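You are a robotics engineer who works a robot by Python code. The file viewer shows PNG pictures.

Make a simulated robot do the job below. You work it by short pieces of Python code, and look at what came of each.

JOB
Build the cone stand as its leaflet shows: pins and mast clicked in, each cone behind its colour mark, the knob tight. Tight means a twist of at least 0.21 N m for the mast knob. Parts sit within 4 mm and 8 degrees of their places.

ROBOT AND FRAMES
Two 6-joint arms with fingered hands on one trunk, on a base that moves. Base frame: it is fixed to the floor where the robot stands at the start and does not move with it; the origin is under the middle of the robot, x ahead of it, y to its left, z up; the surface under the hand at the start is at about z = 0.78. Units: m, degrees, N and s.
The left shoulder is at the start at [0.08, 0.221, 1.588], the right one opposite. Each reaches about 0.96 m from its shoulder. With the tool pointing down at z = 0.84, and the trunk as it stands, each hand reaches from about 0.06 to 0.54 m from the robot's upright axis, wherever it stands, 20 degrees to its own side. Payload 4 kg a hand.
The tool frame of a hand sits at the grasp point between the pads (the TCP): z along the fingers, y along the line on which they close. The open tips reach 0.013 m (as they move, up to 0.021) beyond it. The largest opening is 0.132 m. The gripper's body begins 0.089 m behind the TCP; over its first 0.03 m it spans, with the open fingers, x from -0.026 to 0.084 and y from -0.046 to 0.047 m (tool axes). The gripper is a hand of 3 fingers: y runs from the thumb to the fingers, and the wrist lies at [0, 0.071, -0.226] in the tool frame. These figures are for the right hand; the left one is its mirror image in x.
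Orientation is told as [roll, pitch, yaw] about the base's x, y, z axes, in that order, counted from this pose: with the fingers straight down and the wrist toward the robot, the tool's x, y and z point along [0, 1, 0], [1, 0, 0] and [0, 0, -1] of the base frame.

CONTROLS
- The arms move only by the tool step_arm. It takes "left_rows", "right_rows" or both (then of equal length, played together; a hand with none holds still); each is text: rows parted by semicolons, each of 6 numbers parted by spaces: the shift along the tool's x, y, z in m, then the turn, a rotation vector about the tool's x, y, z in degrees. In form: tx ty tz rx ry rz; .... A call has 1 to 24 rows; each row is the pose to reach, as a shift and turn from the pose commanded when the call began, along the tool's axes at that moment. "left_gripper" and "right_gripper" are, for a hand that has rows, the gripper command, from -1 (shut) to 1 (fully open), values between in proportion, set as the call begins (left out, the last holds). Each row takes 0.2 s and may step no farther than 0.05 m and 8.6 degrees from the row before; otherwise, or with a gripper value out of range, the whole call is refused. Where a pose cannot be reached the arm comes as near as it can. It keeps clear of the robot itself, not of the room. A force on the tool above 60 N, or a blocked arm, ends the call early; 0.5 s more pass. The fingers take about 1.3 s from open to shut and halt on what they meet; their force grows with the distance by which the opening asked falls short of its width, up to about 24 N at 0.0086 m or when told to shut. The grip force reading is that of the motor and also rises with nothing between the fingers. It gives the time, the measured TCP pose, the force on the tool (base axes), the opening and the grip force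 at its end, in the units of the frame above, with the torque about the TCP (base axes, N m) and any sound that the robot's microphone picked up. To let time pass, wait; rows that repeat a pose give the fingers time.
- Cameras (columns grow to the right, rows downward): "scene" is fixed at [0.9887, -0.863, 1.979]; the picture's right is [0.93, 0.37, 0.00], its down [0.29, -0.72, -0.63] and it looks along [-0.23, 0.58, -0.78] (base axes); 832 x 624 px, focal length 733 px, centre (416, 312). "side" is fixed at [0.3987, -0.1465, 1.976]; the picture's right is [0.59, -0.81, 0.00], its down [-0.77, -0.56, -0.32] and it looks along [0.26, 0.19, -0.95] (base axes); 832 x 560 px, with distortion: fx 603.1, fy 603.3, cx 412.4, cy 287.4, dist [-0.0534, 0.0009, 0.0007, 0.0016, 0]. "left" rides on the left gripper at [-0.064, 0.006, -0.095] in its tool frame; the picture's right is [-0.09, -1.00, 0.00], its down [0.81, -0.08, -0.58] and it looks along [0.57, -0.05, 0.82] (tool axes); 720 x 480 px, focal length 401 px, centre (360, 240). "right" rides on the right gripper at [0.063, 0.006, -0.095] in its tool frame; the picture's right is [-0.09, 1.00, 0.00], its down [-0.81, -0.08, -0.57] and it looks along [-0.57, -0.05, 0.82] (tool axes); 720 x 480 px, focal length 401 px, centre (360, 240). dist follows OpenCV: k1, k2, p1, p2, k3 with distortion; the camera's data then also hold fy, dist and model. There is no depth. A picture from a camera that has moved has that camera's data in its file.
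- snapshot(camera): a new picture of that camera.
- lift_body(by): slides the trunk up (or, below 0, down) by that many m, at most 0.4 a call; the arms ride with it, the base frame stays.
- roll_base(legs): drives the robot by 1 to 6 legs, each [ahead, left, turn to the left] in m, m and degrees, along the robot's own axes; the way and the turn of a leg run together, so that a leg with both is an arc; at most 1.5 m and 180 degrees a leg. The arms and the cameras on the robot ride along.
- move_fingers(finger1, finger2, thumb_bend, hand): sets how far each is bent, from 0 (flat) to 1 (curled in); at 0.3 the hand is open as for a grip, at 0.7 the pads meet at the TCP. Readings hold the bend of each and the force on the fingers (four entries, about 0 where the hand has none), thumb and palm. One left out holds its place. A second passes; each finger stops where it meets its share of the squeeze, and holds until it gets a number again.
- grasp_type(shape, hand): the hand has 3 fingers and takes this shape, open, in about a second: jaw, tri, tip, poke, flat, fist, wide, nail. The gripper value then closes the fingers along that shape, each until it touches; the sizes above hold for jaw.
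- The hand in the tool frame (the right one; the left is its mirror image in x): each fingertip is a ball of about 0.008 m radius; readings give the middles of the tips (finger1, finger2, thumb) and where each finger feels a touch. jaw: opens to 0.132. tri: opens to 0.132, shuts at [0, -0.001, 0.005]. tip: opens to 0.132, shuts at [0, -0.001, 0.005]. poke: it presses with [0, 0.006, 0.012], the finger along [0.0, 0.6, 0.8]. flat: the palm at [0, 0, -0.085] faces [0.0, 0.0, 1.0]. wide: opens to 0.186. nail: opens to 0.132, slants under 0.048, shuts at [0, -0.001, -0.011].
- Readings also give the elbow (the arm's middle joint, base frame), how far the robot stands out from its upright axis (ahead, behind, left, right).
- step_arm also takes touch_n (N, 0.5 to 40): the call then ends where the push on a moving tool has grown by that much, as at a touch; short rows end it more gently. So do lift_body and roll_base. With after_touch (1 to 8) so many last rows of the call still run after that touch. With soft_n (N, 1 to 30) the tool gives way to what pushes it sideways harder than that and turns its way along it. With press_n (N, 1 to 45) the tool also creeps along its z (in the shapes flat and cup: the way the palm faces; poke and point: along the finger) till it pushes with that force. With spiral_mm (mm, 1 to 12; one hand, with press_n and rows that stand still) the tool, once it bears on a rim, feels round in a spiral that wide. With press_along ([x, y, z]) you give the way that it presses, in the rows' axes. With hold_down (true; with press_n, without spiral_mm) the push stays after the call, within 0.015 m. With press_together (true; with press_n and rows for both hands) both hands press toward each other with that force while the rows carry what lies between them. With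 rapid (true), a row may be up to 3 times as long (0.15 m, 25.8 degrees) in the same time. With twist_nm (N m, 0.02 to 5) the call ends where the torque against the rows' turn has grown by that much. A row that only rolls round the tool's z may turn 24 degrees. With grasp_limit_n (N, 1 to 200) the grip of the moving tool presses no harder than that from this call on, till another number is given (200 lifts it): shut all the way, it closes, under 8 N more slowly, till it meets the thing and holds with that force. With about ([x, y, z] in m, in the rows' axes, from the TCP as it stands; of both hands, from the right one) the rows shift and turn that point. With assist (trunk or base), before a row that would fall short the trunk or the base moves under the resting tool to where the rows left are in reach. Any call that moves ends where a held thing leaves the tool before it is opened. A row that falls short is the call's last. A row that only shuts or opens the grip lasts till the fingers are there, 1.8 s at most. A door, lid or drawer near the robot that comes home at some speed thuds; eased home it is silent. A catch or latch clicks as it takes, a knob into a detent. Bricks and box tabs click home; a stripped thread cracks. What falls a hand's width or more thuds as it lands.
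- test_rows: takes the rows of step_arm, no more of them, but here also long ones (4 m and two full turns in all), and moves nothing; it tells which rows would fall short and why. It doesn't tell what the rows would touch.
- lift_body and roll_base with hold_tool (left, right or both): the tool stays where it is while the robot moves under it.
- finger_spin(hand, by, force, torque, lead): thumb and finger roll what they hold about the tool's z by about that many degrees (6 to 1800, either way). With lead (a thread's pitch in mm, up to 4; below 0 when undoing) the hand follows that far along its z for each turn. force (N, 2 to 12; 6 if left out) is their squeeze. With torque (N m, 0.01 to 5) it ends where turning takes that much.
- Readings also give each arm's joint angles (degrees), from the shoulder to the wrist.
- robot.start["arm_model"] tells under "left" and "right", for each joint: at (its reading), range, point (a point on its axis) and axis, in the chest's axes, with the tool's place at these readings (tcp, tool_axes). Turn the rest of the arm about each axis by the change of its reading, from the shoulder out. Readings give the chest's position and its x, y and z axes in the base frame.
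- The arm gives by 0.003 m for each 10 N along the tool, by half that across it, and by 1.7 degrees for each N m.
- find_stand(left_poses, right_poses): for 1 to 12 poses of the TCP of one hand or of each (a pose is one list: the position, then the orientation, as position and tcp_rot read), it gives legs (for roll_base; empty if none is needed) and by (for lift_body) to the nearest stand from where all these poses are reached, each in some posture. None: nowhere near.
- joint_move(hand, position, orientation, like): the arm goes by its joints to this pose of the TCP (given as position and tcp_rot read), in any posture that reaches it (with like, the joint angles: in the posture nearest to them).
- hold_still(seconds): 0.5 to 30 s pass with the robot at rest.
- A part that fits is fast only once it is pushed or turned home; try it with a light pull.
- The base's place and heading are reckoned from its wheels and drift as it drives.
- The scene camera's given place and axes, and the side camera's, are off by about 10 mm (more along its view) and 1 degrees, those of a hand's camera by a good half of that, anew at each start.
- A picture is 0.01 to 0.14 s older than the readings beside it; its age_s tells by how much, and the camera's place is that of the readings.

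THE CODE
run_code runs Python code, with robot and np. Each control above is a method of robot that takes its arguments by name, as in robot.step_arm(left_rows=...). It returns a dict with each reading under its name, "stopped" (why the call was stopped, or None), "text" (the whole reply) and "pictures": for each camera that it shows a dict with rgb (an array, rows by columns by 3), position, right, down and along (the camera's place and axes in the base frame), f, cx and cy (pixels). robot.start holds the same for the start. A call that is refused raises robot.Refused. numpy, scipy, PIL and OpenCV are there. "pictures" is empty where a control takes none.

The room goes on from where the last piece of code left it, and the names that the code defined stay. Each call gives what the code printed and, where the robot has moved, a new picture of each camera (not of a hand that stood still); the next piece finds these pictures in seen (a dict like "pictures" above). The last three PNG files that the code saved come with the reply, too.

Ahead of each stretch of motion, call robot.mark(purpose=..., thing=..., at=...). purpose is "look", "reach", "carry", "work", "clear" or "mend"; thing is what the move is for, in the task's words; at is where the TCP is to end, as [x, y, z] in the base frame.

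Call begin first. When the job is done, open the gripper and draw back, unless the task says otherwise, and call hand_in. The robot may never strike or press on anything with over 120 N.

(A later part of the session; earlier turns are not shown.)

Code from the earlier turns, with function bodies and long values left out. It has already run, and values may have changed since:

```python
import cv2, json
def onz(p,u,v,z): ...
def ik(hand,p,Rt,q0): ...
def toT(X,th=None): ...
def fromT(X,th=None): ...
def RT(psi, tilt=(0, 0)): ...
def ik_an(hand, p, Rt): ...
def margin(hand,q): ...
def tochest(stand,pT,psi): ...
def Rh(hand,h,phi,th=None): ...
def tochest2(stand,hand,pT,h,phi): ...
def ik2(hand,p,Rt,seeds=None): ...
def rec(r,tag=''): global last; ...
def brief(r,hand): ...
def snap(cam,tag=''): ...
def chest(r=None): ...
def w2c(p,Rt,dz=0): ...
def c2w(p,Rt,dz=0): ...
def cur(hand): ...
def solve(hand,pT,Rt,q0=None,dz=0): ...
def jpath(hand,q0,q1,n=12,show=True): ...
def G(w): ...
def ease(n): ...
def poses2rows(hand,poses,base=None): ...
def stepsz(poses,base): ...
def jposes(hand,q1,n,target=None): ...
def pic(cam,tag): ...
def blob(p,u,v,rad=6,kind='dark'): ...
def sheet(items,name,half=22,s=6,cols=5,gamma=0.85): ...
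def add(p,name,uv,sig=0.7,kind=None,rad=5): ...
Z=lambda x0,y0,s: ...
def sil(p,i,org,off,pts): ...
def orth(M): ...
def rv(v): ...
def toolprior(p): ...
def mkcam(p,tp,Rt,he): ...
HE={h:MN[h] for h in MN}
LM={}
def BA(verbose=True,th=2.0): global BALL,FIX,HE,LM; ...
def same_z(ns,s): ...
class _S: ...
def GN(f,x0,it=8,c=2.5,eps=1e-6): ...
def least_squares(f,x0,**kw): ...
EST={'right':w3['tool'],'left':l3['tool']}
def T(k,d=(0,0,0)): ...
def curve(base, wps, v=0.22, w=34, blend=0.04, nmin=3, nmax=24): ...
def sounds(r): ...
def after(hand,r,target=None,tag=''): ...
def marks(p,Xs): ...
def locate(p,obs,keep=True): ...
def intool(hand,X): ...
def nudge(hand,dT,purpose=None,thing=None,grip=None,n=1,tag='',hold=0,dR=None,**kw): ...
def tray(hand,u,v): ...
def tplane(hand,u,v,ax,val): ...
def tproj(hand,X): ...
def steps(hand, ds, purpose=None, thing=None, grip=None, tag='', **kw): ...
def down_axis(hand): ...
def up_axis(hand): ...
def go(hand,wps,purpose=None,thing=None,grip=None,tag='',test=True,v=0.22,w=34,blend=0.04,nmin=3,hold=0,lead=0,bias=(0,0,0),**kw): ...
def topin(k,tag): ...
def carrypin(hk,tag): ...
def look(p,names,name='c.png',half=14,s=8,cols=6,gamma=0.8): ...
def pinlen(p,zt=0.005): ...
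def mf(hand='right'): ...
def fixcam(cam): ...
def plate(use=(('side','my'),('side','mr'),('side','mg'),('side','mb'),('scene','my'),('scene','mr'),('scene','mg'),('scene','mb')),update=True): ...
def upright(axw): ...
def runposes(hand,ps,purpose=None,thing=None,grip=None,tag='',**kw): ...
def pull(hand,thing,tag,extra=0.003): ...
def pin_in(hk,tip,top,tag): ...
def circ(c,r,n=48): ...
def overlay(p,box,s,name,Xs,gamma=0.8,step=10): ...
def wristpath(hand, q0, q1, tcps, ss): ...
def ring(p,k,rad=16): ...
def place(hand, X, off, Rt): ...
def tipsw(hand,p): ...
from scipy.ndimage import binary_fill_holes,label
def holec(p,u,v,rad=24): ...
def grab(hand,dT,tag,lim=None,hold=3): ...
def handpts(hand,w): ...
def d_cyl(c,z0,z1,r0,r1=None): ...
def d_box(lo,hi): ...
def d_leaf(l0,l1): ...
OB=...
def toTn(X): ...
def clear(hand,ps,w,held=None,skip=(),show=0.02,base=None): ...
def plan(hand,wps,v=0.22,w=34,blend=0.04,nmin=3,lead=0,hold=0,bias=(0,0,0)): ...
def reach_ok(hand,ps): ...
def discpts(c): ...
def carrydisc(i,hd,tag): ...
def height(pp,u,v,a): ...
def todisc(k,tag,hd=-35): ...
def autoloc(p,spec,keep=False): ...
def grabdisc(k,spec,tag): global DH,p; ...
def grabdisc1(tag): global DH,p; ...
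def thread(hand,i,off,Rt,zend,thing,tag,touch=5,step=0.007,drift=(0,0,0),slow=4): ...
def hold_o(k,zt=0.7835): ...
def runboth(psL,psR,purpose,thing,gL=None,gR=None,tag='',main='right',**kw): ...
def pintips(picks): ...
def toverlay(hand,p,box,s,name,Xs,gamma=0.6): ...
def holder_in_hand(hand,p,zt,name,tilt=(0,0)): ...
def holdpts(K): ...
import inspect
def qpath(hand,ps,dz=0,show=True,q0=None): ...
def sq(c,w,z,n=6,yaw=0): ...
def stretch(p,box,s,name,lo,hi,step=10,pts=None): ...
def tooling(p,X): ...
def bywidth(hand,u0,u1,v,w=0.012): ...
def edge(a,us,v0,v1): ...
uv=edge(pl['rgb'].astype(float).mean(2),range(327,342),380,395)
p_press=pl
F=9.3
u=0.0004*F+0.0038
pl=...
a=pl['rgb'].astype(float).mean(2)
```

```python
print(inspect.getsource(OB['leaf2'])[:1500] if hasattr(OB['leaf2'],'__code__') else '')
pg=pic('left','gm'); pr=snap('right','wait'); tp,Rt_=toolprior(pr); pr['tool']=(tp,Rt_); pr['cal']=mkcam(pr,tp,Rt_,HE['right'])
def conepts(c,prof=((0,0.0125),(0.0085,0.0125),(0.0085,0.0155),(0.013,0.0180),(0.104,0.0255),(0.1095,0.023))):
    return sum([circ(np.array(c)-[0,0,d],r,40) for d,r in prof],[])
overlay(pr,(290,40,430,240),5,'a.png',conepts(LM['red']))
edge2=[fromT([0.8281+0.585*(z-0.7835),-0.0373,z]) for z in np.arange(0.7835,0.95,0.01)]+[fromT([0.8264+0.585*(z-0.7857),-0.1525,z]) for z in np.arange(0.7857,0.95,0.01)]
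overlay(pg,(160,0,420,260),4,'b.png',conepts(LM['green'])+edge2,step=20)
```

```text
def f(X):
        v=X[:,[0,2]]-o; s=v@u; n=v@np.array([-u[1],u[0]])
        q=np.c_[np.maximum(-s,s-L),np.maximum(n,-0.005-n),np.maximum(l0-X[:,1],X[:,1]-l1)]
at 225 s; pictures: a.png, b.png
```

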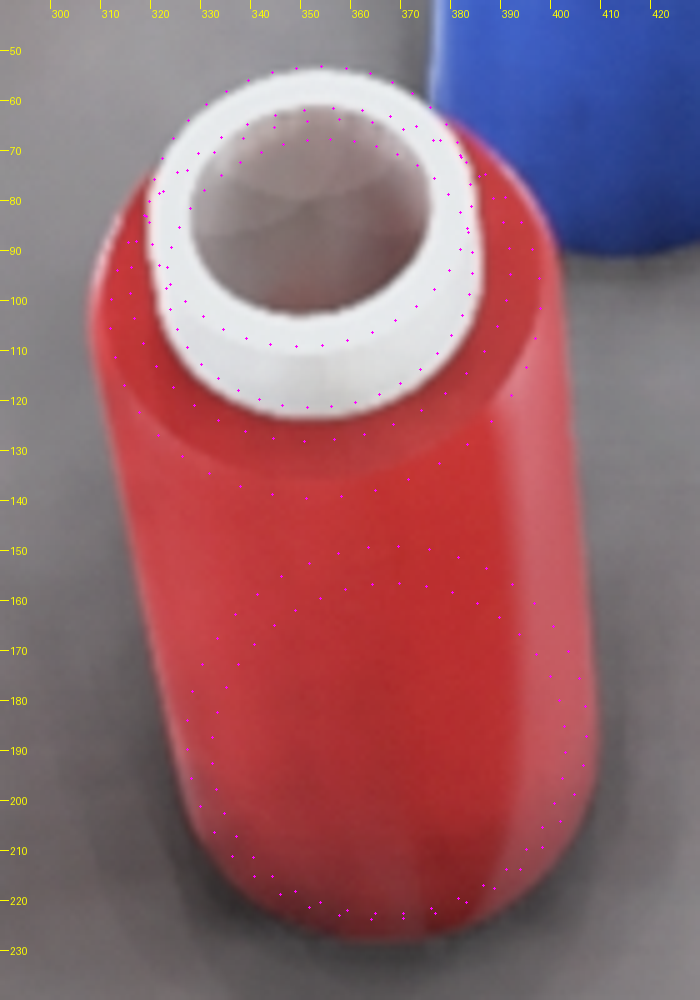

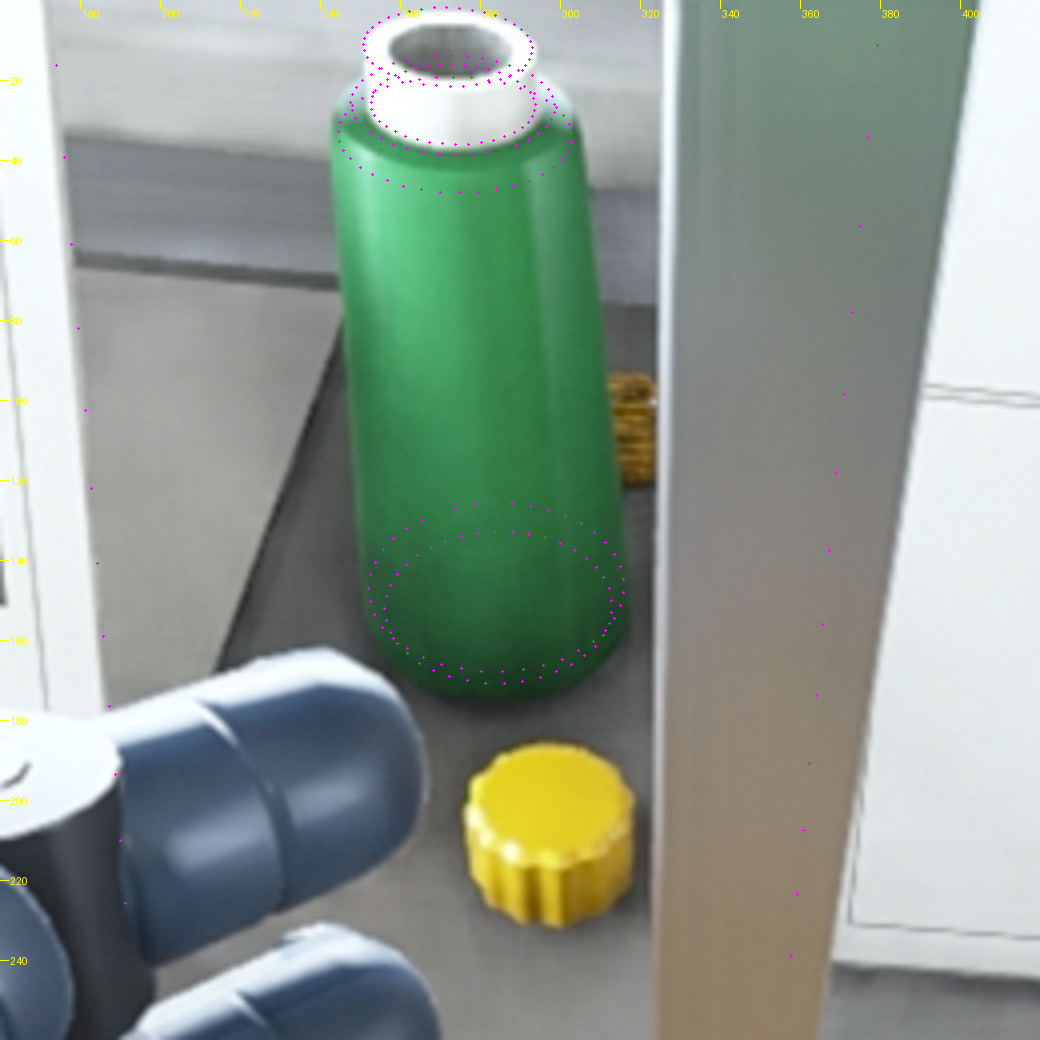

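```python
def Rg(hand,h,phi,az=0):
    # top-down hand with the camera side at azimuth h, then tilted by phi toward table azimuth az
    n=fromT([np.sin(np.radians(az)),-np.cos(np.radians(az)),0])
    return rv(n*np.radians(phi))@Rh(hand,h,0)
print(toT(Rg('left',0,30)[:,2]),toT(Rh('left',0,30)[:,2]))
gc=T('green'); res=[]
def minclear(hand,pT,Rt_,w,keys):
    H=handpts(hand,w); X=toTn(fromT(pT)+H[:,:3]@Rt_.T)
    return {k:(OB[k](X)-H[:,3]).min() for k in keys}
for h in range(-90,121,10):
    for phi in(5,10,15,20,25,30,40,50,60,75):
        for az in(-20,0,20):
            Rt_=Rg('left',h,phi,az); slope=np.degrees(np.arcsin(abs(Rt_[2,1])))
            if slope>22: continue
            zg=0.879-0.012*abs(Rt_[2,0])-0.02*abs(Rt_[2,1])
            pT=place('left',fromT([gc[0],gc[1],zg]),(0,0,0.0047),Rt_)
            cc=minclear('left',pT,Rt_,0.05,('leaf1','leaf2')); m=min(cc.values())
            if m<0.002: continue
            q,e=solve('left',pT,Rt_,[0,40,0,40,40,-70,60+h])
            res.append((m,h,phi,az,slope,e,q))
ok=[r for r in res if r[5]<0.001]
for r in sorted(ok,key=lambda r:-r[0])[:30]: print(round(r[0]*1000,1),r[1:4],'slope',round(r[4],1),np.round(r[6][[0,1,3,4,5,6]]))
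print(len(res),len(ok))
```

```text
[ 0.5    0.    -0.866] [ 0.5    0.    -0.866]
29.1 (90, 20, -20) slope 18.7 [  3.  34.  50.  19. -26. 166.]
27.2 (90, 15, -20) slope 14.1 [  3.  37.  47.  13. -30. 170.]
24.9 (80, 15, 20) slope 13.0 [  0.  37.  47.   7. -31. 162.]
24.7 (80, 20, 20) slope 17.2 [ -0.  34.  51.   5. -27. 162.]
24.4 (80, 25, 20) slope 21.5 [ -1.  31.  53.   3. -21. 163.]
24.0 (80, 15, 0) slope 14.8 [  2.  37.  48.  17. -31. 156.]
23.5 (80, 20, 0) slope 19.7 [  2.  33.  51.  21. -27. 152.]
22.2 (80, 20, -20) slope 19.7 [  5.  35.  49.  34. -29. 144.]
21.3 (80, 15, -20) slope 14.8 [  4.  38.  45.  27. -32. 150.]
21.3 (80, 10, 20) slope 8.6 [  1.  41.  41.   9. -35. 161.]
20.1 (80, 10, 0) slope 9.8 [  2.  41.  42.  15. -35. 158.]
18.4 (70, 15, 20) slope 11.4 [  1.  38.  46.  20. -34. 143.]
18.3 (70, 20, 20) slope 15.2 [  1.  34.  50.  19. -30. 141.]
18.0 (70, 25, 20) slope 18.9 [  0.  31.  53.  20. -25. 139.]
17.0 (70, 15, 0) slope 14.1 [  3.  38.  46.  29. -35. 137.]
16.8 (80, 10, -20) slope 9.8 [  3.  42.  40.  21. -35. 154.]
16.4 (70, 20, 0) slope 18.7 [  3.  34.  50.  33. -31. 133.]
14.7 (70, 20, -20) slope 20.0 [  6.  36.  47.  45. -34. 127.]
13.7 (80, 5, 20) slope 4.3 [  1.  47.  33.  11. -36. 160.]
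13.3 (70, 15, -20) slope 15.0 [  5.  39.  43.  37. -36. 133.]
13.2 (80, 5, 0) slope 4.9 [  2.  46.  34.  14. -37. 159.]
12.2 (70, 10, 20) slope 7.6 [  2.  42.  40.  21. -37. 144.]
12.1 (60, 20, 20) slope 12.7 [  2.  35.  49.  29. -35. 125.]
12.1 (60, 25, 20) slope 15.8 [  1.  32.  52.  31. -30. 122.]
12.0 (60, 15, 20) slope 9.6 [  2.  39.  44.  29. -38. 127.]
11.9 (60, 30, 20) slope 18.7 [  1.  29.  54.  33. -25. 117.]
11.6 (80, 5, -20) slope 4.9 [  2.  47.  32.  17. -37. 157.]
11.1 (70, 10, 0) slope 9.4 [  3.  42.  40.  26. -37. 140.]
10.1 (60, 15, 0) slope 13.0 [  4.  39.  43.  38. -39. 122.]
9.5 (60, 20, 0) slope 17.2 [  4.  35.  48.  42. -36. 117.]
138 48
at 225 s; pictures: none, as the robot has not moved
```

```python
OB['mast']=d_box((0.6216-0.007,-0.372-0.007,0.80),(0.6216+0.007,-0.372+0.007,1.035))
h3=T('h3'); res=[]
for h in range(0,101,10):
    for phi in(10,15,20,25,30,35,40,50):
        for az in range(-20,71,10):
            Rt_=Rg('left',h,phi,az); slope=np.degrees(np.arcsin(abs(Rt_[2,1])))
            if slope>21: continue
            zg=0.879-0.012*abs(Rt_[2,0])-0.02*abs(Rt_[2,1])
            pT=place('left',fromT([gc[0],gc[1],zg]),(0,0,0.0047),Rt_)
            m=min(minclear('left',pT,Rt_,0.05,('leaf1','leaf2')).values())
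            if m<0.005: continue
            q,e=solve('left',pT,Rt_,[0,40,0,40,30,-40,60+h])
            if e>0.001: continue
            best=None
            for dl in range(-150,41,10):
                R2=Rg('left',h+dl,phi,az+dl)
                P=[place('left',fromT([h3[0],h3[1],zg+dz]),(0,0,0.0047),R2) for dz in(0.026,0.07,0.118)]
                m2=min(minclear('left',p_,R2,0.05,('mast',))['mast'] for p_ in P)
                if m2<0.008 or (best and min(m2,0.03)<=best[0]): continue
                q2,e2=solve('left',P[0],R2,[-35,5,0,100,20,-60,130+h+dl]); q3,e3=solve('left',P[2],R2,q2)
                if max(e2,e3)<0.001: best=(min(m2,0.03),dl,q2,q3)
            if best: res.append((min(m,best[0]),m,h,phi,az,slope,q,best))
for r in sorted(res,key=lambda r:-r[0])[:25]: print('leaf',round(r[1]*1000,1),r[2:5],'slope',round(r[5],1),np.round(r[6][[0,1,3,4,5,6]]),'| mast',round(r[7][0]*1000,1),r[7][1],np.round(r[7][2][[0,1,3,4,5,6]]),np.round(r[7][3][[4,5,6]]))
print(len(res))
```

```text
leaf 25.1 (80, 25, 30) slope 18.9 [ -3.  32.  51.  -7. -23. 170.] | mast 30.0 -40 [-45.  -8. 109.  -8. -41. 171.] [ -6. -56. 168.]
leaf 22.9 (80, 20, -10) slope 20.0 [  3.  33.  51.  28. -28. 148.] | mast 21.4 -40 [-35.  -6. 109.  20. -46. 158.] [ 16. -61. 164.]
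leaf 23.5 (80, 20, 0) slope 19.7 [  2.  33.  51.  21. -27. 152.] | mast 21.2 -40 [-37.  -7. 110.  14. -44. 160.] [ 11. -60. 165.]
leaf 24.1 (80, 20, 10) slope 18.7 [  1.  33.  51.  13. -26. 157.] | mast 20.9 -40 [-39.  -7. 110.   8. -44. 163.] [  6. -60. 166.]
leaf 22.2 (80, 20, -20) slope 19.7 [  5.  35.  49.  34. -29. 144.] | mast 20.5 -40 [-33.  -6. 108.  24. -47. 156.] [ 20. -62. 164.]
leaf 30.3 (90, 20, -10) slope 19.7 [  2.  33.  51.  12. -25. 170.] | mast 20.5 -50 [-33.  -6. 108.  24. -47. 156.] [ 20. -62. 164.]
leaf 24.7 (80, 20, 20) slope 17.2 [ -0.  34.  51.   5. -27. 162.] | mast 20.5 -40 [-42.  -6. 109.   2. -45. 166.] [  2. -61. 167.]
leaf 25.2 (80, 20, 30) slope 15.2 [ -2.  35.  49.  -2. -28. 167.] | mast 20.0 -40 [-44.  -5. 109.  -3. -47. 169.] [ -3. -63. 168.]
leaf 21.2 (80, 20, 40) slope 12.7 [ -3.  36.  47.  -8. -29. 171.] | mast 19.6 -40 [-45.  -4. 108.  -8. -50. 170.] [ -6. -66. 168.]
leaf 19.2 (70, 25, 30) slope 15.8 [ -1.  32.  52.  10. -26. 147.] | mast 21.5 -40 [-43.  -7. 109.   4. -43. 153.] [  3. -59. 155.]
leaf 19.2 (70, 20, 30) slope 12.7 [ -1.  35.  49.  12. -30. 146.] | mast 19.6 -30 [-45.  -4. 108.  -8. -50. 170.] [ -6. -66. 168.]
leaf 18.7 (70, 20, 40) slope 9.8 [ -2.  37.  47.   6. -32. 150.] | mast 19.0 -30 [-47.  -2. 107. -11. -53. 172.] [ -9. -69. 168.]
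leaf 18.3 (70, 20, 20) slope 15.2 [  1.  34.  50.  19. -30. 141.] | mast 20.0 -30 [-44.  -5. 109.  -3. -47. 169.] [ -3. -63. 168.]
leaf 18.0 (70, 25, 20) slope 18.9 [  0.  31.  53.  20. -25. 139.] | mast 30.0 -30 [-45.  -8. 109.  -8. -41. 171.] [ -6. -56. 168.]
leaf 17.3 (70, 20, 10) slope 17.2 [  2.  34.  50.  27. -30. 137.] | mast 20.5 -30 [-42.  -6. 109.   2. -45. 166.] [  2. -61. 167.]
leaf 29.1 (90, 20, -20) slope 18.7 [  3.  34.  50.  19. -26. 166.] | mast 16.8 -50 [-31.  -5. 107.  28. -50. 155.] [ 24. -64. 164.]
leaf 16.4 (70, 20, 0) slope 18.7 [  3.  34.  50.  33. -31. 133.] | mast 20.9 -30 [-39.  -7. 110.   8. -44. 163.] [  6. -60. 166.]
leaf 16.1 (70, 30, 30) slope 18.7 [ -2.  30.  53.   6. -21. 148.] | mast 30.0 -40 [-45. -10. 109.  -0. -37. 155.] [ -0. -52. 155.]
leaf 15.4 (70, 20, -10) slope 19.7 [  5.  35.  49.  40. -32. 129.] | mast 21.2 -30 [-37.  -7. 110.  14. -44. 160.] [ 11. -60. 165.]
leaf 14.7 (70, 20, -20) slope 20.0 [  6.  36.  47.  45. -34. 127.] | mast 21.4 -30 [-35.  -6. 109.  20. -46. 158.] [ 16. -61. 164.]
leaf 14.4 (70, 25, 40) slope 12.2 [ -3.  34.  49.   1. -28. 153.] | mast 22.7 -40 [-45.  -6. 109.  -3. -47. 157.] [ -2. -63. 156.]
leaf 13.4 (60, 20, 30) slope 9.8 [  1.  36.  48.  23. -35. 129.] | mast 19.0 -20 [-47.  -2. 107. -11. -53. 172.] [ -9. -69. 168.]
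leaf 12.9 (70, 20, 50) slope 6.7 [ -3.  39.  44.   1. -33. 154.] | mast 17.5 -30 [-48.  -1. 106. -13. -57. 172.] [-12. -72. 168.]
leaf 12.8 (60, 20, 40) slope 6.7 [ -1.  38.  46.  17. -36. 133.] | mast 17.5 -20 [-48.  -1. 106. -13. -57. 172.] [-12. -72. 168.]
leaf 12.7 (60, 25, 30) slope 12.2 [ -0.  33.  51.  21. -31. 128.] | mast 22.7 -30 [-45.  -6. 109.  -3. -47. 157.] [ -2. -63. 156.]
92
at 225 s; pictures: none, as the robot has not moved
```

```python
def d_cone(c,ztop):
    f1=d_cyl(c,ztop-0.1095,ztop-0.0095,0.0268,0.0187); f2=d_cyl(c,ztop-0.02,ztop,0.0125)
    return lambda X:np.minimum(f1(X),f2(X))
for k in('red','blue','green','yellow'): OB[k]=d_cone(T(k),0.8925)
for i in '1234': OB['_c'+i]=d_cone(T('h'+i),0.9181)
for i,nb,hs in(('2',('_c3',),(-30,-20,-10,0)),('1',('_c2',),(-30,-20,-10,0)),('4',('_c3',),(0,10,20,30))):
    for phi in(30,40,50):
        for h in hs:
            Rt_=Rh('right',h,phi); zg=0.879-0.012*abs(Rt_[2,0]); hc=T('h'+i)
            P=[place('right',fromT([hc[0],hc[1],zg+dz]),(0,0,0.0047),Rt_) for dz in(0.0256,0.04,0.07,0.118)]
            cs=[minclear('right',p_,Rt_,0.05,nb+('mast',)) for p_ in P]
            q,e=solve('right',P[0],Rt_,[-20,-10,0,110,30,-60,100]); q3,e3=solve('right',P[-1],Rt_,q)
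            print(i,phi,h,'nb',round(min(c_[nb[0]] for c_ in cs)*1000,1),'mast',round(min(c_['mast'] for c_ in cs)*1000,1),np.round(q[[0,1,3,4,5,6]]),np.round(q3[[3,4,5,6]]),round(max(e,e3),4))
for i in '1234': del OB['_c'+i]
for phi in(30,40,50):
    for h in(-20,-10,0):
        Rt_=Rh('right',h,phi); y=T('yellow'); P=place('right',fromT([y[0],y[1],0.871]),(0,0,0.0047),Rt_)
        q,e=solve('right',P,Rt_,[20,40,0,30,60,-60,30]); print('yellow',phi,h,np.round(q[[0,1,3,4,5,6]]),round(e,4),round(minclear('right',P,Rt_,0.06,('leaf1',))['leaf1']*1000))
```

```text
2 30 -30 nb 11.0 mast 31.6 [-41. -10. 114. -12. -57. 153.] [126. -10. -73. 150.] 0.0
2 30 -20 nb 7.2 mast 30.6 [-38. -12. 116.   1. -55. 137.] [128.   0. -72. 137.] 0.0
2 30 -10 nb 4.9 mast 29.7 [-33. -14. 117.  13. -57. 121.] [130.  12. -73. 125.] 0.0
2 30 0 nb 4.7 mast 26.6 [-29. -14. 117.  25. -62. 105.] [130.  22. -77. 112.] 0.0
2 40 -30 nb 12.5 mast 45.5 [-47. -12. 112. -26. -52. 160.] [125. -22. -66. 153.] 0.0
2 40 -20 nb 8.5 mast 39.6 [-43. -15. 114. -13. -47. 143.] [128. -11. -62. 139.] 0.0
2 40 -10 nb 5.2 mast 33.6 [-38. -17. 116.   4. -45. 123.] [130.   3. -61. 124.] 0.0
2 40 0 nb 3.5 mast 27.7 [-32. -19. 117.  21. -48. 101.] [131.  17. -64. 108.] 0.0
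2 50 -30 nb 13.6 mast 46.7 [-53. -13. 107. -43. -49. 170.] [121. -36. -61. 157.] 0.0
2 50 -20 nb 9.9 mast 40.9 [-49. -17. 111. -31. -40. 154.] [125. -24. -54. 144.] 0.0
2 50 -10 nb 5.8 mast 35.0 [-43. -20. 113. -10. -33. 130.] [128.  -8. -49. 127.] 0.0
2 50 0 nb 2.5 mast 29.2 [-36. -22. 115.  17. -34.  99.] [129.  12. -49. 105.] 0.0
1 30 -30 nb 11.0 mast 77.2 [-50.  -2. 106. -19. -59. 162.] [118. -17. -74. 157.] 0.0
1 30 -20 nb 7.2 mast 72.9 [-47.  -5. 109.  -8. -56. 148.] [121.  -7. -72. 146.] 0.0
1 30 -10 nb 4.9 mast 66.8 [-43.  -7. 111.   4. -56. 133.] [123.   4. -72. 134.] 0.0
1 30 0 nb 4.6 mast 61.3 [-40.  -8. 112.  16. -58. 117.] [124.  14. -74. 121.] 0.0
1 40 -30 nb 12.5 mast 78.3 [-55.  -3. 103. -33. -56. 168.] [116. -28. -69. 159.] 0.0
1 40 -20 nb 8.5 mast 74.0 [-52.  -7. 107. -22. -50. 154.] [120. -18. -65. 148.] 0.0
1 40 -10 nb 5.2 mast 69.9 [-48. -10. 110.  -8. -46. 137.] [123.  -6. -62. 134.] 0.0
1 40 0 nb 3.5 mast 63.9 [-44. -12. 111.   9. -46. 117.] [124.   7. -62. 119.] 0.0
1 50 -30 nb 13.6 mast 79.6 [-59.  -4. 100. -44. -54. 172.] [112. -41. -65. 163.] 0.0067
1 50 -20 nb 9.9 mast 75.2 [-57.  -8. 103. -38. -45. 163.] [117. -31. -58. 152.] 0.0
1 50 -10 nb 5.7 mast 71.6 [-53. -12. 107. -23. -38. 146.] [121. -18. -52. 138.] 0.0
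1 50 0 nb 2.5 mast 66.5 [-48. -15. 109.  -2. -34. 120.] [123.  -1. -50. 120.] 0.0
4 30 0 nb 4.9 mast 70.7 [  1. -20. 122.  41. -77.  78.] [135.  40. -90.  89.] 0.0
4 30 10 nb 9.1 mast 77.2 [  5. -17. 120.  46. -87.  69.] [133.  46. -98.  81.] 0.0
4 30 20 nb 14.5 mast 82.1 [  8. -15. 118.  49. -97.  60.] [ 131.   51. -107.   73.] 0.0
4 30 30 nb 19.2 mast 87.3 [  10.  -11.  115.   50. -106.   53.] [ 128.   55. -115.   67.] 0.0017
4 40 0 nb 4.5 mast 72.7 [  1. -25. 122.  45. -65.  67.] [136.  41. -77.  79.] 0.0
4 40 10 nb 10.0 mast 77.5 [  7. -23. 120.  51. -78.  56.] [134.  49. -88.  69.] 0.0
4 40 20 nb 15.1 mast 82.2 [ 12. -19. 118.  53. -90.  48.] [131.  54. -99.  61.] 0.0
4 40 30 nb 19.1 mast 87.4 [  15.  -15.  115.   55. -100.   41.] [ 128.   58. -109.   55.] 0.0
4 50 0 nb 5.1 mast 73.6 [  2. -30. 119.  53. -54.  52.] [135.  46. -65.  66.] 0.0
4 50 10 nb 10.9 mast 77.6 [ 10. -27. 118.  58. -70.  41.] [133.  54. -79.  55.] 0.0
4 50 20 nb 15.1 mast 82.2 [ 15. -23. 115.  60. -84.  34.] [130.  59. -92.  48.] 0.0
4 50 30 nb 19.1 mast 87.5 [ 19. -18. 112.  61. -97.  29.] [ 127.   63. -104.   43.] 0.0
yellow 30 -20 [ 15.  44.  33.  48. -54.  64.] 0.0 30
yellow 30 -10 [ 17.  51.  19.  52. -59.  49.] 0.0 31
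yellow 30 0 [ 18.  55.  12.  53. -64.  38.] 0.0099 34
yellow 40 -20 [ 15.  36.  44.  51. -49.  57.] 0.0 27
yellow 40 -10 [ 18.  39.  37.  55. -57.  45.] 0.0 29
yellow 40 0 [ 20.  48.  22.  59. -63.  31.] 0.0 34
yellow 50 -20 [ 15.  31.  48.  58. -42.  45.] 0.0 25
yellow 50 -10 [ 18.  34.  42.  63. -53.  33.] 0.0 28
yellow 50 0 [ 21.  40.  31.  66. -61.  22.] 0.0 34
at 225 s; pictures: none, as the robot has not moved
```

```python
cl=toT(EST['left'][0]); RL0=EST['left'][1]; RG=Rg('left',70,25,30)
zg=0.879-0.012*abs(RG[2,0])-0.02*abs(RG[2,1]); gg=place('left',fromT([gc[0],gc[1],zg]),(0,0,0.0047),RG); print(zg,gg)
psL=plan('left',[([0.555,-0.368,0.962],Rh('left',0,66)),([0.58,-0.25,0.99],Rg('left',18,50,10)),([0.84,-0.11,0.975],Rg('left',62,28,28)),(gg+[-0.008,0,0.062],RG)],v=0.17,w=36,blend=[0.02,0.06,0.04],lead=1)
clear('left',psL,0.052,show=0.05); qq=qpath('left',psL)
# right hand: locate the red cone in its own picture
u=(351.8,81.8); Xr_=onz(pr['cal'],*u,0.8925); print('red',toT(Xr_),T('red'))
EST['right']=pr['tool']
RC=Rh('right',0,40); rc=toT(Xr_); gr=place('right',fromT([rc[0],rc[1],0.870]),(0,0,0.0047),RC); print(gr)
psR=plan('right',[(gr+[-0.035,0,0.03],RC),(gr,RC)],v=0.06,w=20,blend=0.02,lead=1)
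clear('right',psR,0.06,show=0.05); print(len(psR))
```

```text
0.8696819919029115 [ 0.9109 -0.0899  0.8739]
clearance mm (row): {'leaf1': (np.float64(22.3), np.float64(22.0)), 'leaf2': (np.float64(31.3), np.float64(22.0)), 'pin2': (np.float64(32.7), np.float64(0.2)), 'pin3': (np.float64(45.4), np.float64(0.2)), 'green': (np.float64(30.8), np.float64(22.0)), 'mast': (np.float64(18.5), np.float64(1.8))}
1 [ 0.617 -0.372  0.933] [-45. -14. 101. -17. -11. 119.] 0.0
2 [ 0.605 -0.371  0.938] [-46. -16. 104. -17. -13. 121.] 0.0
3 [ 0.59  -0.37   0.945] [-48. -18. 108. -18. -17. 122.] 0.0
4 [ 0.572 -0.369  0.954] [-50. -19. 112. -19. -21. 124.] 0.0
5 [ 0.558 -0.357  0.964] [-50. -22. 117. -16. -25. 125.] 0.0
6 [ 0.563 -0.332  0.97 ] [-46. -23. 121. -10. -28. 122.] 0.0
7 [ 0.568 -0.305  0.977] [-41. -24. 124.  -4. -32. 119.] 0.0
8 [ 0.578 -0.277  0.983] [-35. -24. 127.   4. -37. 116.] 0.0
9 [ 0.595 -0.251  0.987] [-28. -22. 128.  10. -42. 114.] 0.0
10 [ 0.62  -0.229  0.987] [-22. -18. 126.  13. -44. 114.] 0.0
11 [ 0.65  -0.212  0.986] [-18. -14. 123.  14. -46. 117.] 0.0
12 [ 0.68  -0.196  0.984] [-15.  -9. 120.  14. -48. 120.] 0.0
13 [ 0.71  -0.18   0.982] [-12.  -4. 115.  14. -49. 124.] 0.0
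14 [ 0.739 -0.164  0.981] [-10.   1. 111.  13. -50. 128.] 0.0
15 [ 0.767 -0.149  0.979] [ -7.   6. 106.  12. -50. 132.] 0.0
16 [ 0.794 -0.135  0.978] [ -6.  10. 100.  11. -50. 136.] 0.0
17 [ 0.819 -0.122  0.975] [ -4.  15.  95.  10. -50. 140.] 0.0
18 [ 0.842 -0.111  0.97 ] [ -3.  19.  88.   9. -48. 143.] 0.0
19 [ 0.862 -0.103  0.961] [ -2.  22.  82.   9. -46. 145.] 0.0
20 [ 0.878 -0.098  0.951] [ -2.  25.  77.   8. -43. 147.] 0.0
21 [ 0.892 -0.093  0.943] [ -2.  27.  72.   7. -40. 149.] 0.0
22 [ 0.903 -0.09   0.936] [ -1.  29.  67.   7. -38. 150.] 0.0
red [ 0.619  -0.6661  0.8925] [ 0.6195 -0.6662  0.8925]
[ 0.616  -0.6661  0.8736]
clearance mm (row): {'red': (np.float64(10.4), np.float64(10.0))}
10
at 225 s; pictures: none, as the robot has not moved
```

```python
psL=plan('left',[([0.555,-0.368,0.964],Rh('left',0,66)),([0.58,-0.25,0.99],Rg('left',18,50,10)),([0.84,-0.11,0.975],Rg('left',62,28,28)),(gg+[-0.012,0,0.064],RG)],v=0.17,w=36,blend=[0.02,0.06,0.04],lead=1,bias=(0,0,0.004))
pl,pr=runboth(psL,psR,'reach','green cone',gL=G(0.054),gR=G(0.06),tag='pg',main='left')
PROF=((0,0.0125),(0.0095,0.0125),(0.0095,0.0185),(0.1095,0.0265))
overlay(pl,(150,0,570,400),2.5,'a.png',conepts(LM['green'],PROF)+edge2,step=20)
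overlay(pr,(250,50,470,330),3.5,'b.png',conepts(Xr_,PROF),step=20)
```

```text
reading-target mm [0.2 0.5 2.4] deg [-0.25 -0.3  -0.06]
left t 232.2 stopped None T [ 0.8994 -0.0891  0.94  ] rot [-19.5, 16.1, 173.5] F [0.3, -0.6, -0.9] M [0.0, 0.02, -0.02] open 0.0534 gf 0.0 ff [0.0, 0.0, 0.0, 0.1, 0.1, 0.0] q [-1.3, 27.4, 0.0, 71.2, 6.8, -39.8, 150.0]
   reading-target mm [-0.2  1.6 -0.2] deg [-0.16  0.09  0.16]
right t 232.2 stopped None T [ 0.6159 -0.6646  0.8726] rot [39.9, -0.2, -73.5] F [-0.3, 0.5, 0.2] M [-0.04, -0.01, -0.04] open 0.0602 gf 0.1 ff [0.0, 0.0, 0.0, 0.1, 0.0, 0.1] q [36.7, -9.2, 0.0, 104.9, 54.0, -91.9, 42.9]
at 232 s; pictures: scene, right, left, side, a.png, b.png
```

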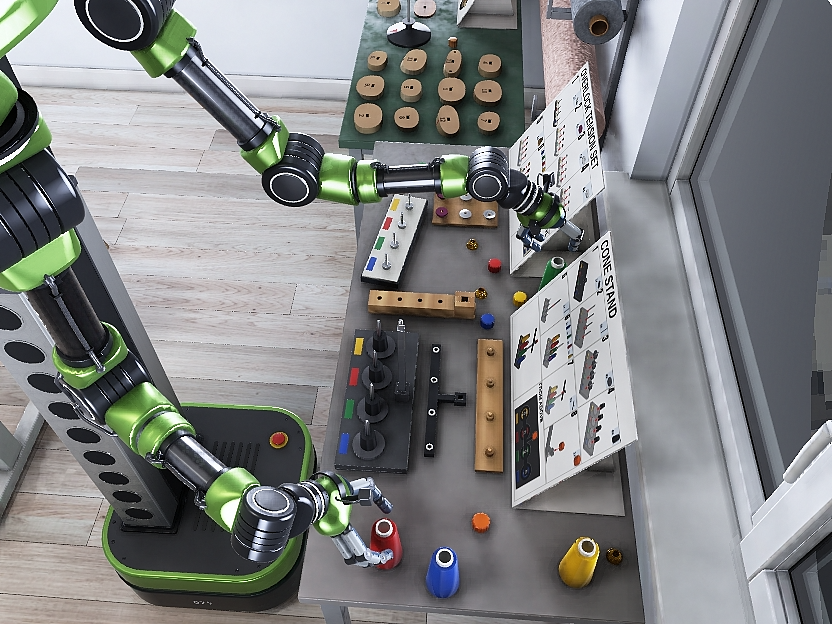

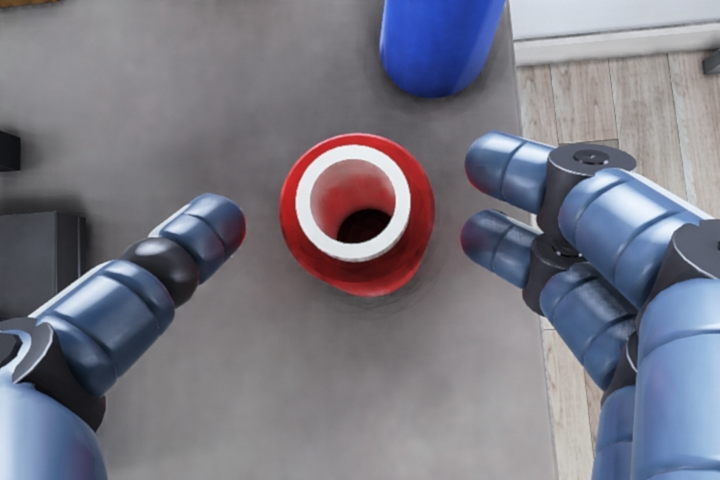

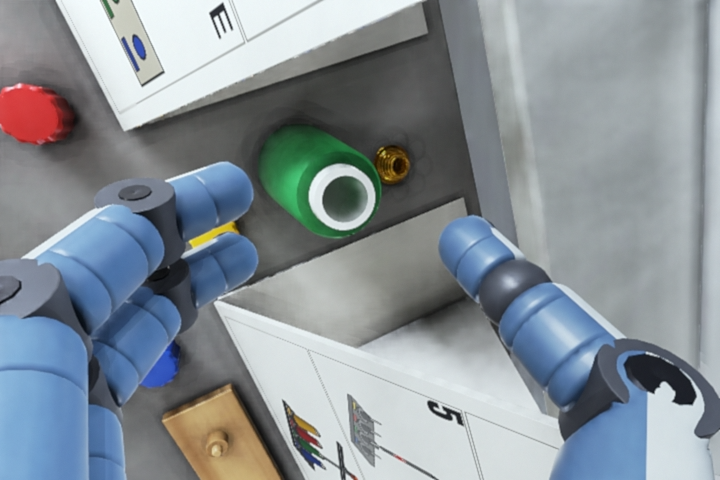

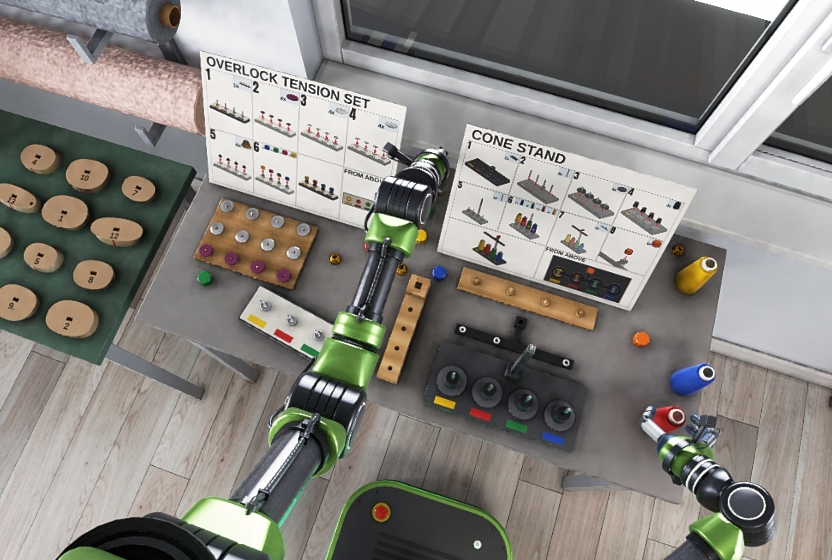

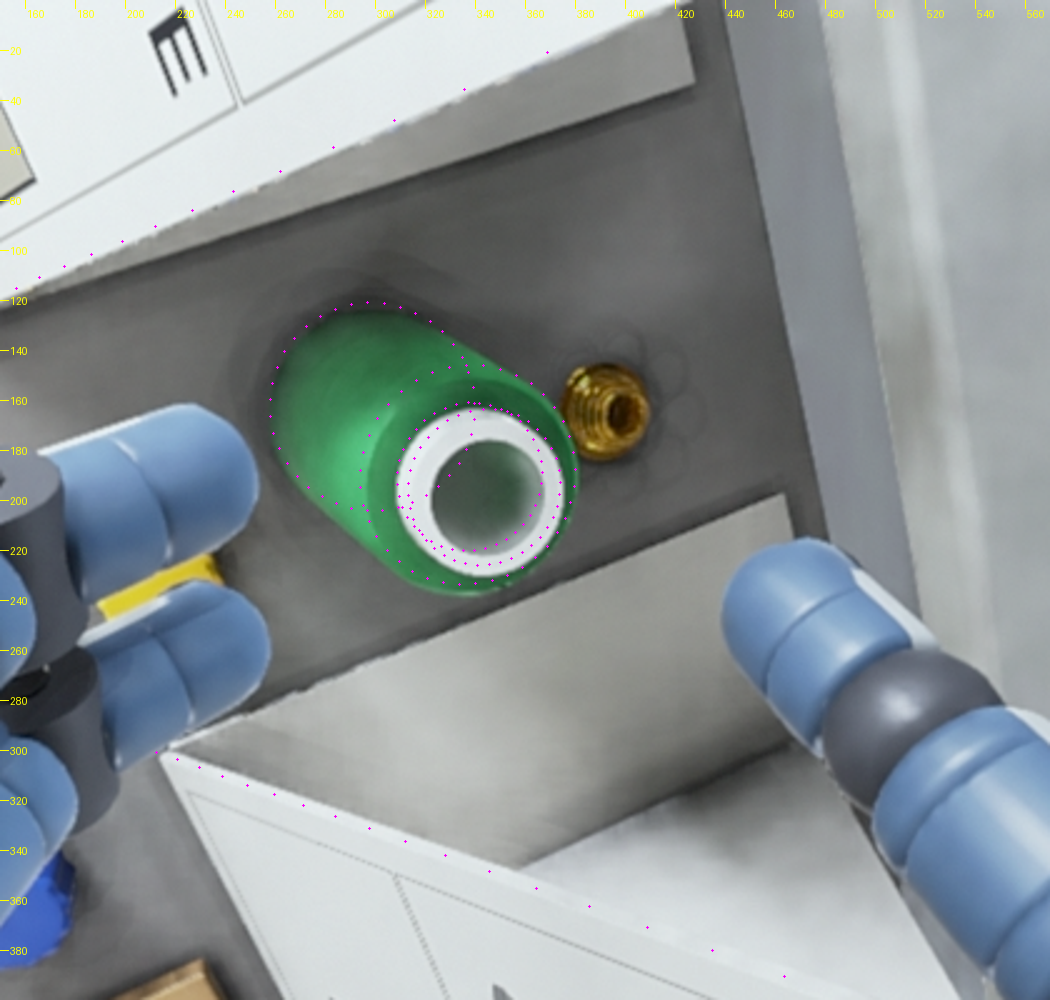

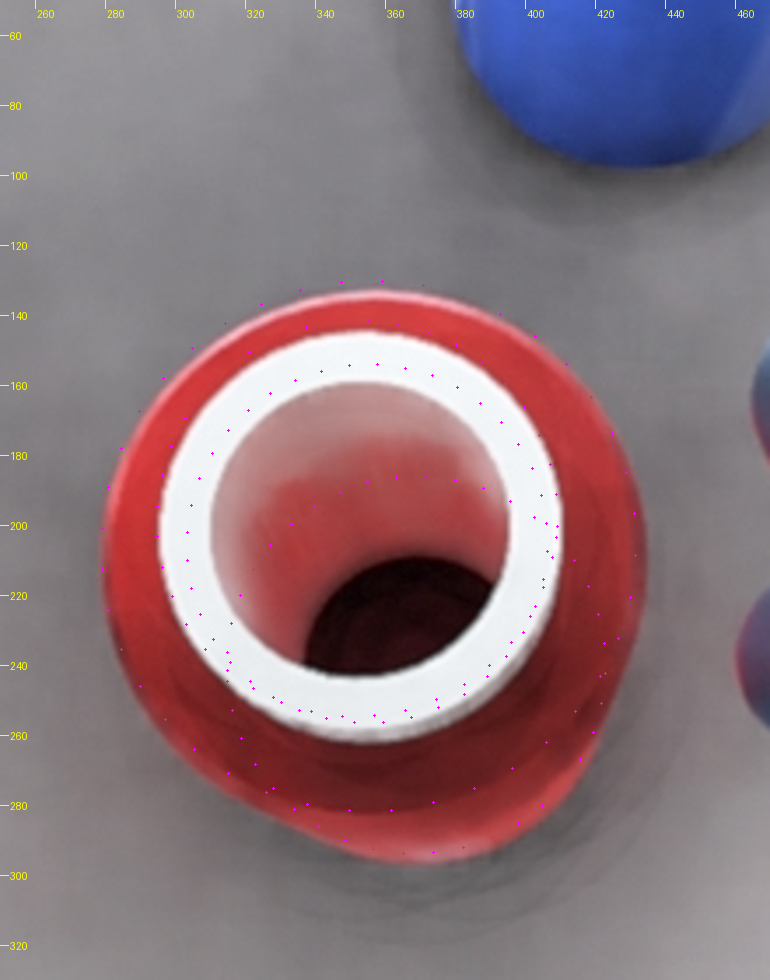

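```python
def ringfit(p,u,v,rad):
    # outer edge of the white tube top
    a=p['rgb'].astype(float).min(2); x0=max(int(u-rad),0); y0=max(int(v-rad),0); w=cv2.resize(a[y0:int(v+rad),x0:int(u+rad)],None,fx=4,fy=4,interpolation=cv2.INTER_CUBIC)
    m=w>0.78*np.percentile(w,99); lb,n=label(m); i=np.argmax([(lb==j).sum() for j in range(1,n+1)])+1
    ring=lb==i; hole=binary_fill_holes(ring)&~ring; lb,n=label(hole); i=np.argmax([(lb==j).sum() for j in range(1,n+1)])+1
    cnt=cv2.findContours((lb==i).astype(np.uint8),cv2.RETR_EXTERNAL,cv2.CHAIN_APPROX_NONE)[0][0]
    (cx,cy),(a1,a2),an=cv2.fitEllipse(cv2.convexHull(cnt)); return (x0+(cx+0.5)/4,y0+(cy+0.5)/4),(a1/4,a2/4)
uv,ax=ringfit(pl,342,196,42); print(uv,ax); Xg=onz(pl['cal'],343.0,196.5,0.8925); print('green',toT(Xg),toT(onz(pl['cal'],*uv,0.8925)),gc)
uv,ax=ringfit(pr,352,201,70); print(uv,ax); Xr_=onz(pr['cal'],*uv,0.8925); print('red',toT(Xr_))
gT=toT(Xg); gg=place('left',fromT([gT[0],gT[1],zg]),(0,0.0005,0.0047),RG)
psL=plan('left',[(gg+[0,0,0.035],RG),(gg,RG)],v=0.07,blend=0.015)
OB['green']=d_cone(gT,0.8925); clear('left',psL,0.054,show=0.04)
rc=toT(Xr_); gr=place('right',fromT([rc[0],rc[1],0.870]),(0,0.0003,0.0047),RC); print((gr-toT(EST['right'][0]))*1000)
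psR=[(fromT(gr),RC)]*len(psL)
pl,pr=runboth(psL,psR,'reach','green cone',gR=-1,tag='gg',main='left',grasp_limit_n=16)
overlay(pl,(230,100,470,360),3.2,'a.png',conepts(Xg,PROF),step=20)
overlay(pr,(250,50,470,330),3,'b.png',conepts(Xr_,PROF),step=20)
```

```text
(345.0139503479004, 198.92280960083008) (45.326045989990234, 47.92597961425781)
green [ 0.9119 -0.089   0.8925] [ 0.9123 -0.0902  0.8925] [ 0.9126 -0.0889  0.8923]
(352.9080123901367, 201.69771575927734) (85.25045776367188, 86.3726806640625)
red [ 0.6181 -0.6663  0.8925]
clearance mm (row): {'leaf1': (np.float64(18.8), np.float64(7.0)), 'leaf2': (np.float64(19.0), np.float64(7.0)), 'green': (np.float64(5.1), np.float64(7.0))}
[-0.8619 -0.859   0.1267]
   reading-target mm [ 1.3  0.5 -0.2] deg [ 0.48 -0.03 -0.09]
left t 234.0 stopped None T [ 0.9115 -0.0896  0.8735] rot [-20.2, 15.5, 173.3] F [0.1, 0.0, 0.1] M [0.02, 0.0, 0.02] open 0.0534 gf 0.2 ff [0.0, 0.1, 0.0, 0.0, 0.0, 0.1] q [-1.6, 31.0, 0.0, 54.3, 8.4, -26.8, 147.3]
   reading-target mm [-0.7  0.3  0.3] deg [-0.17  0.08  0.12]
right t 234.0 stopped None T [ 0.6145 -0.6646  0.873 ] rot [39.9, -0.2, -73.5] F [-0.8, -0.6, -0.6] M [-0.03, 0.01, -0.03] open 0.0347 gf 15.9 ff [7.3, 6.5, 0.0, 0.1, 14.3, 0.0] q [37.0, -9.2, 0.0, 104.9, 54.0, -92.1, 42.6]
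at 234 s; pictures: scene, right, left, side, a.png, b.png
```

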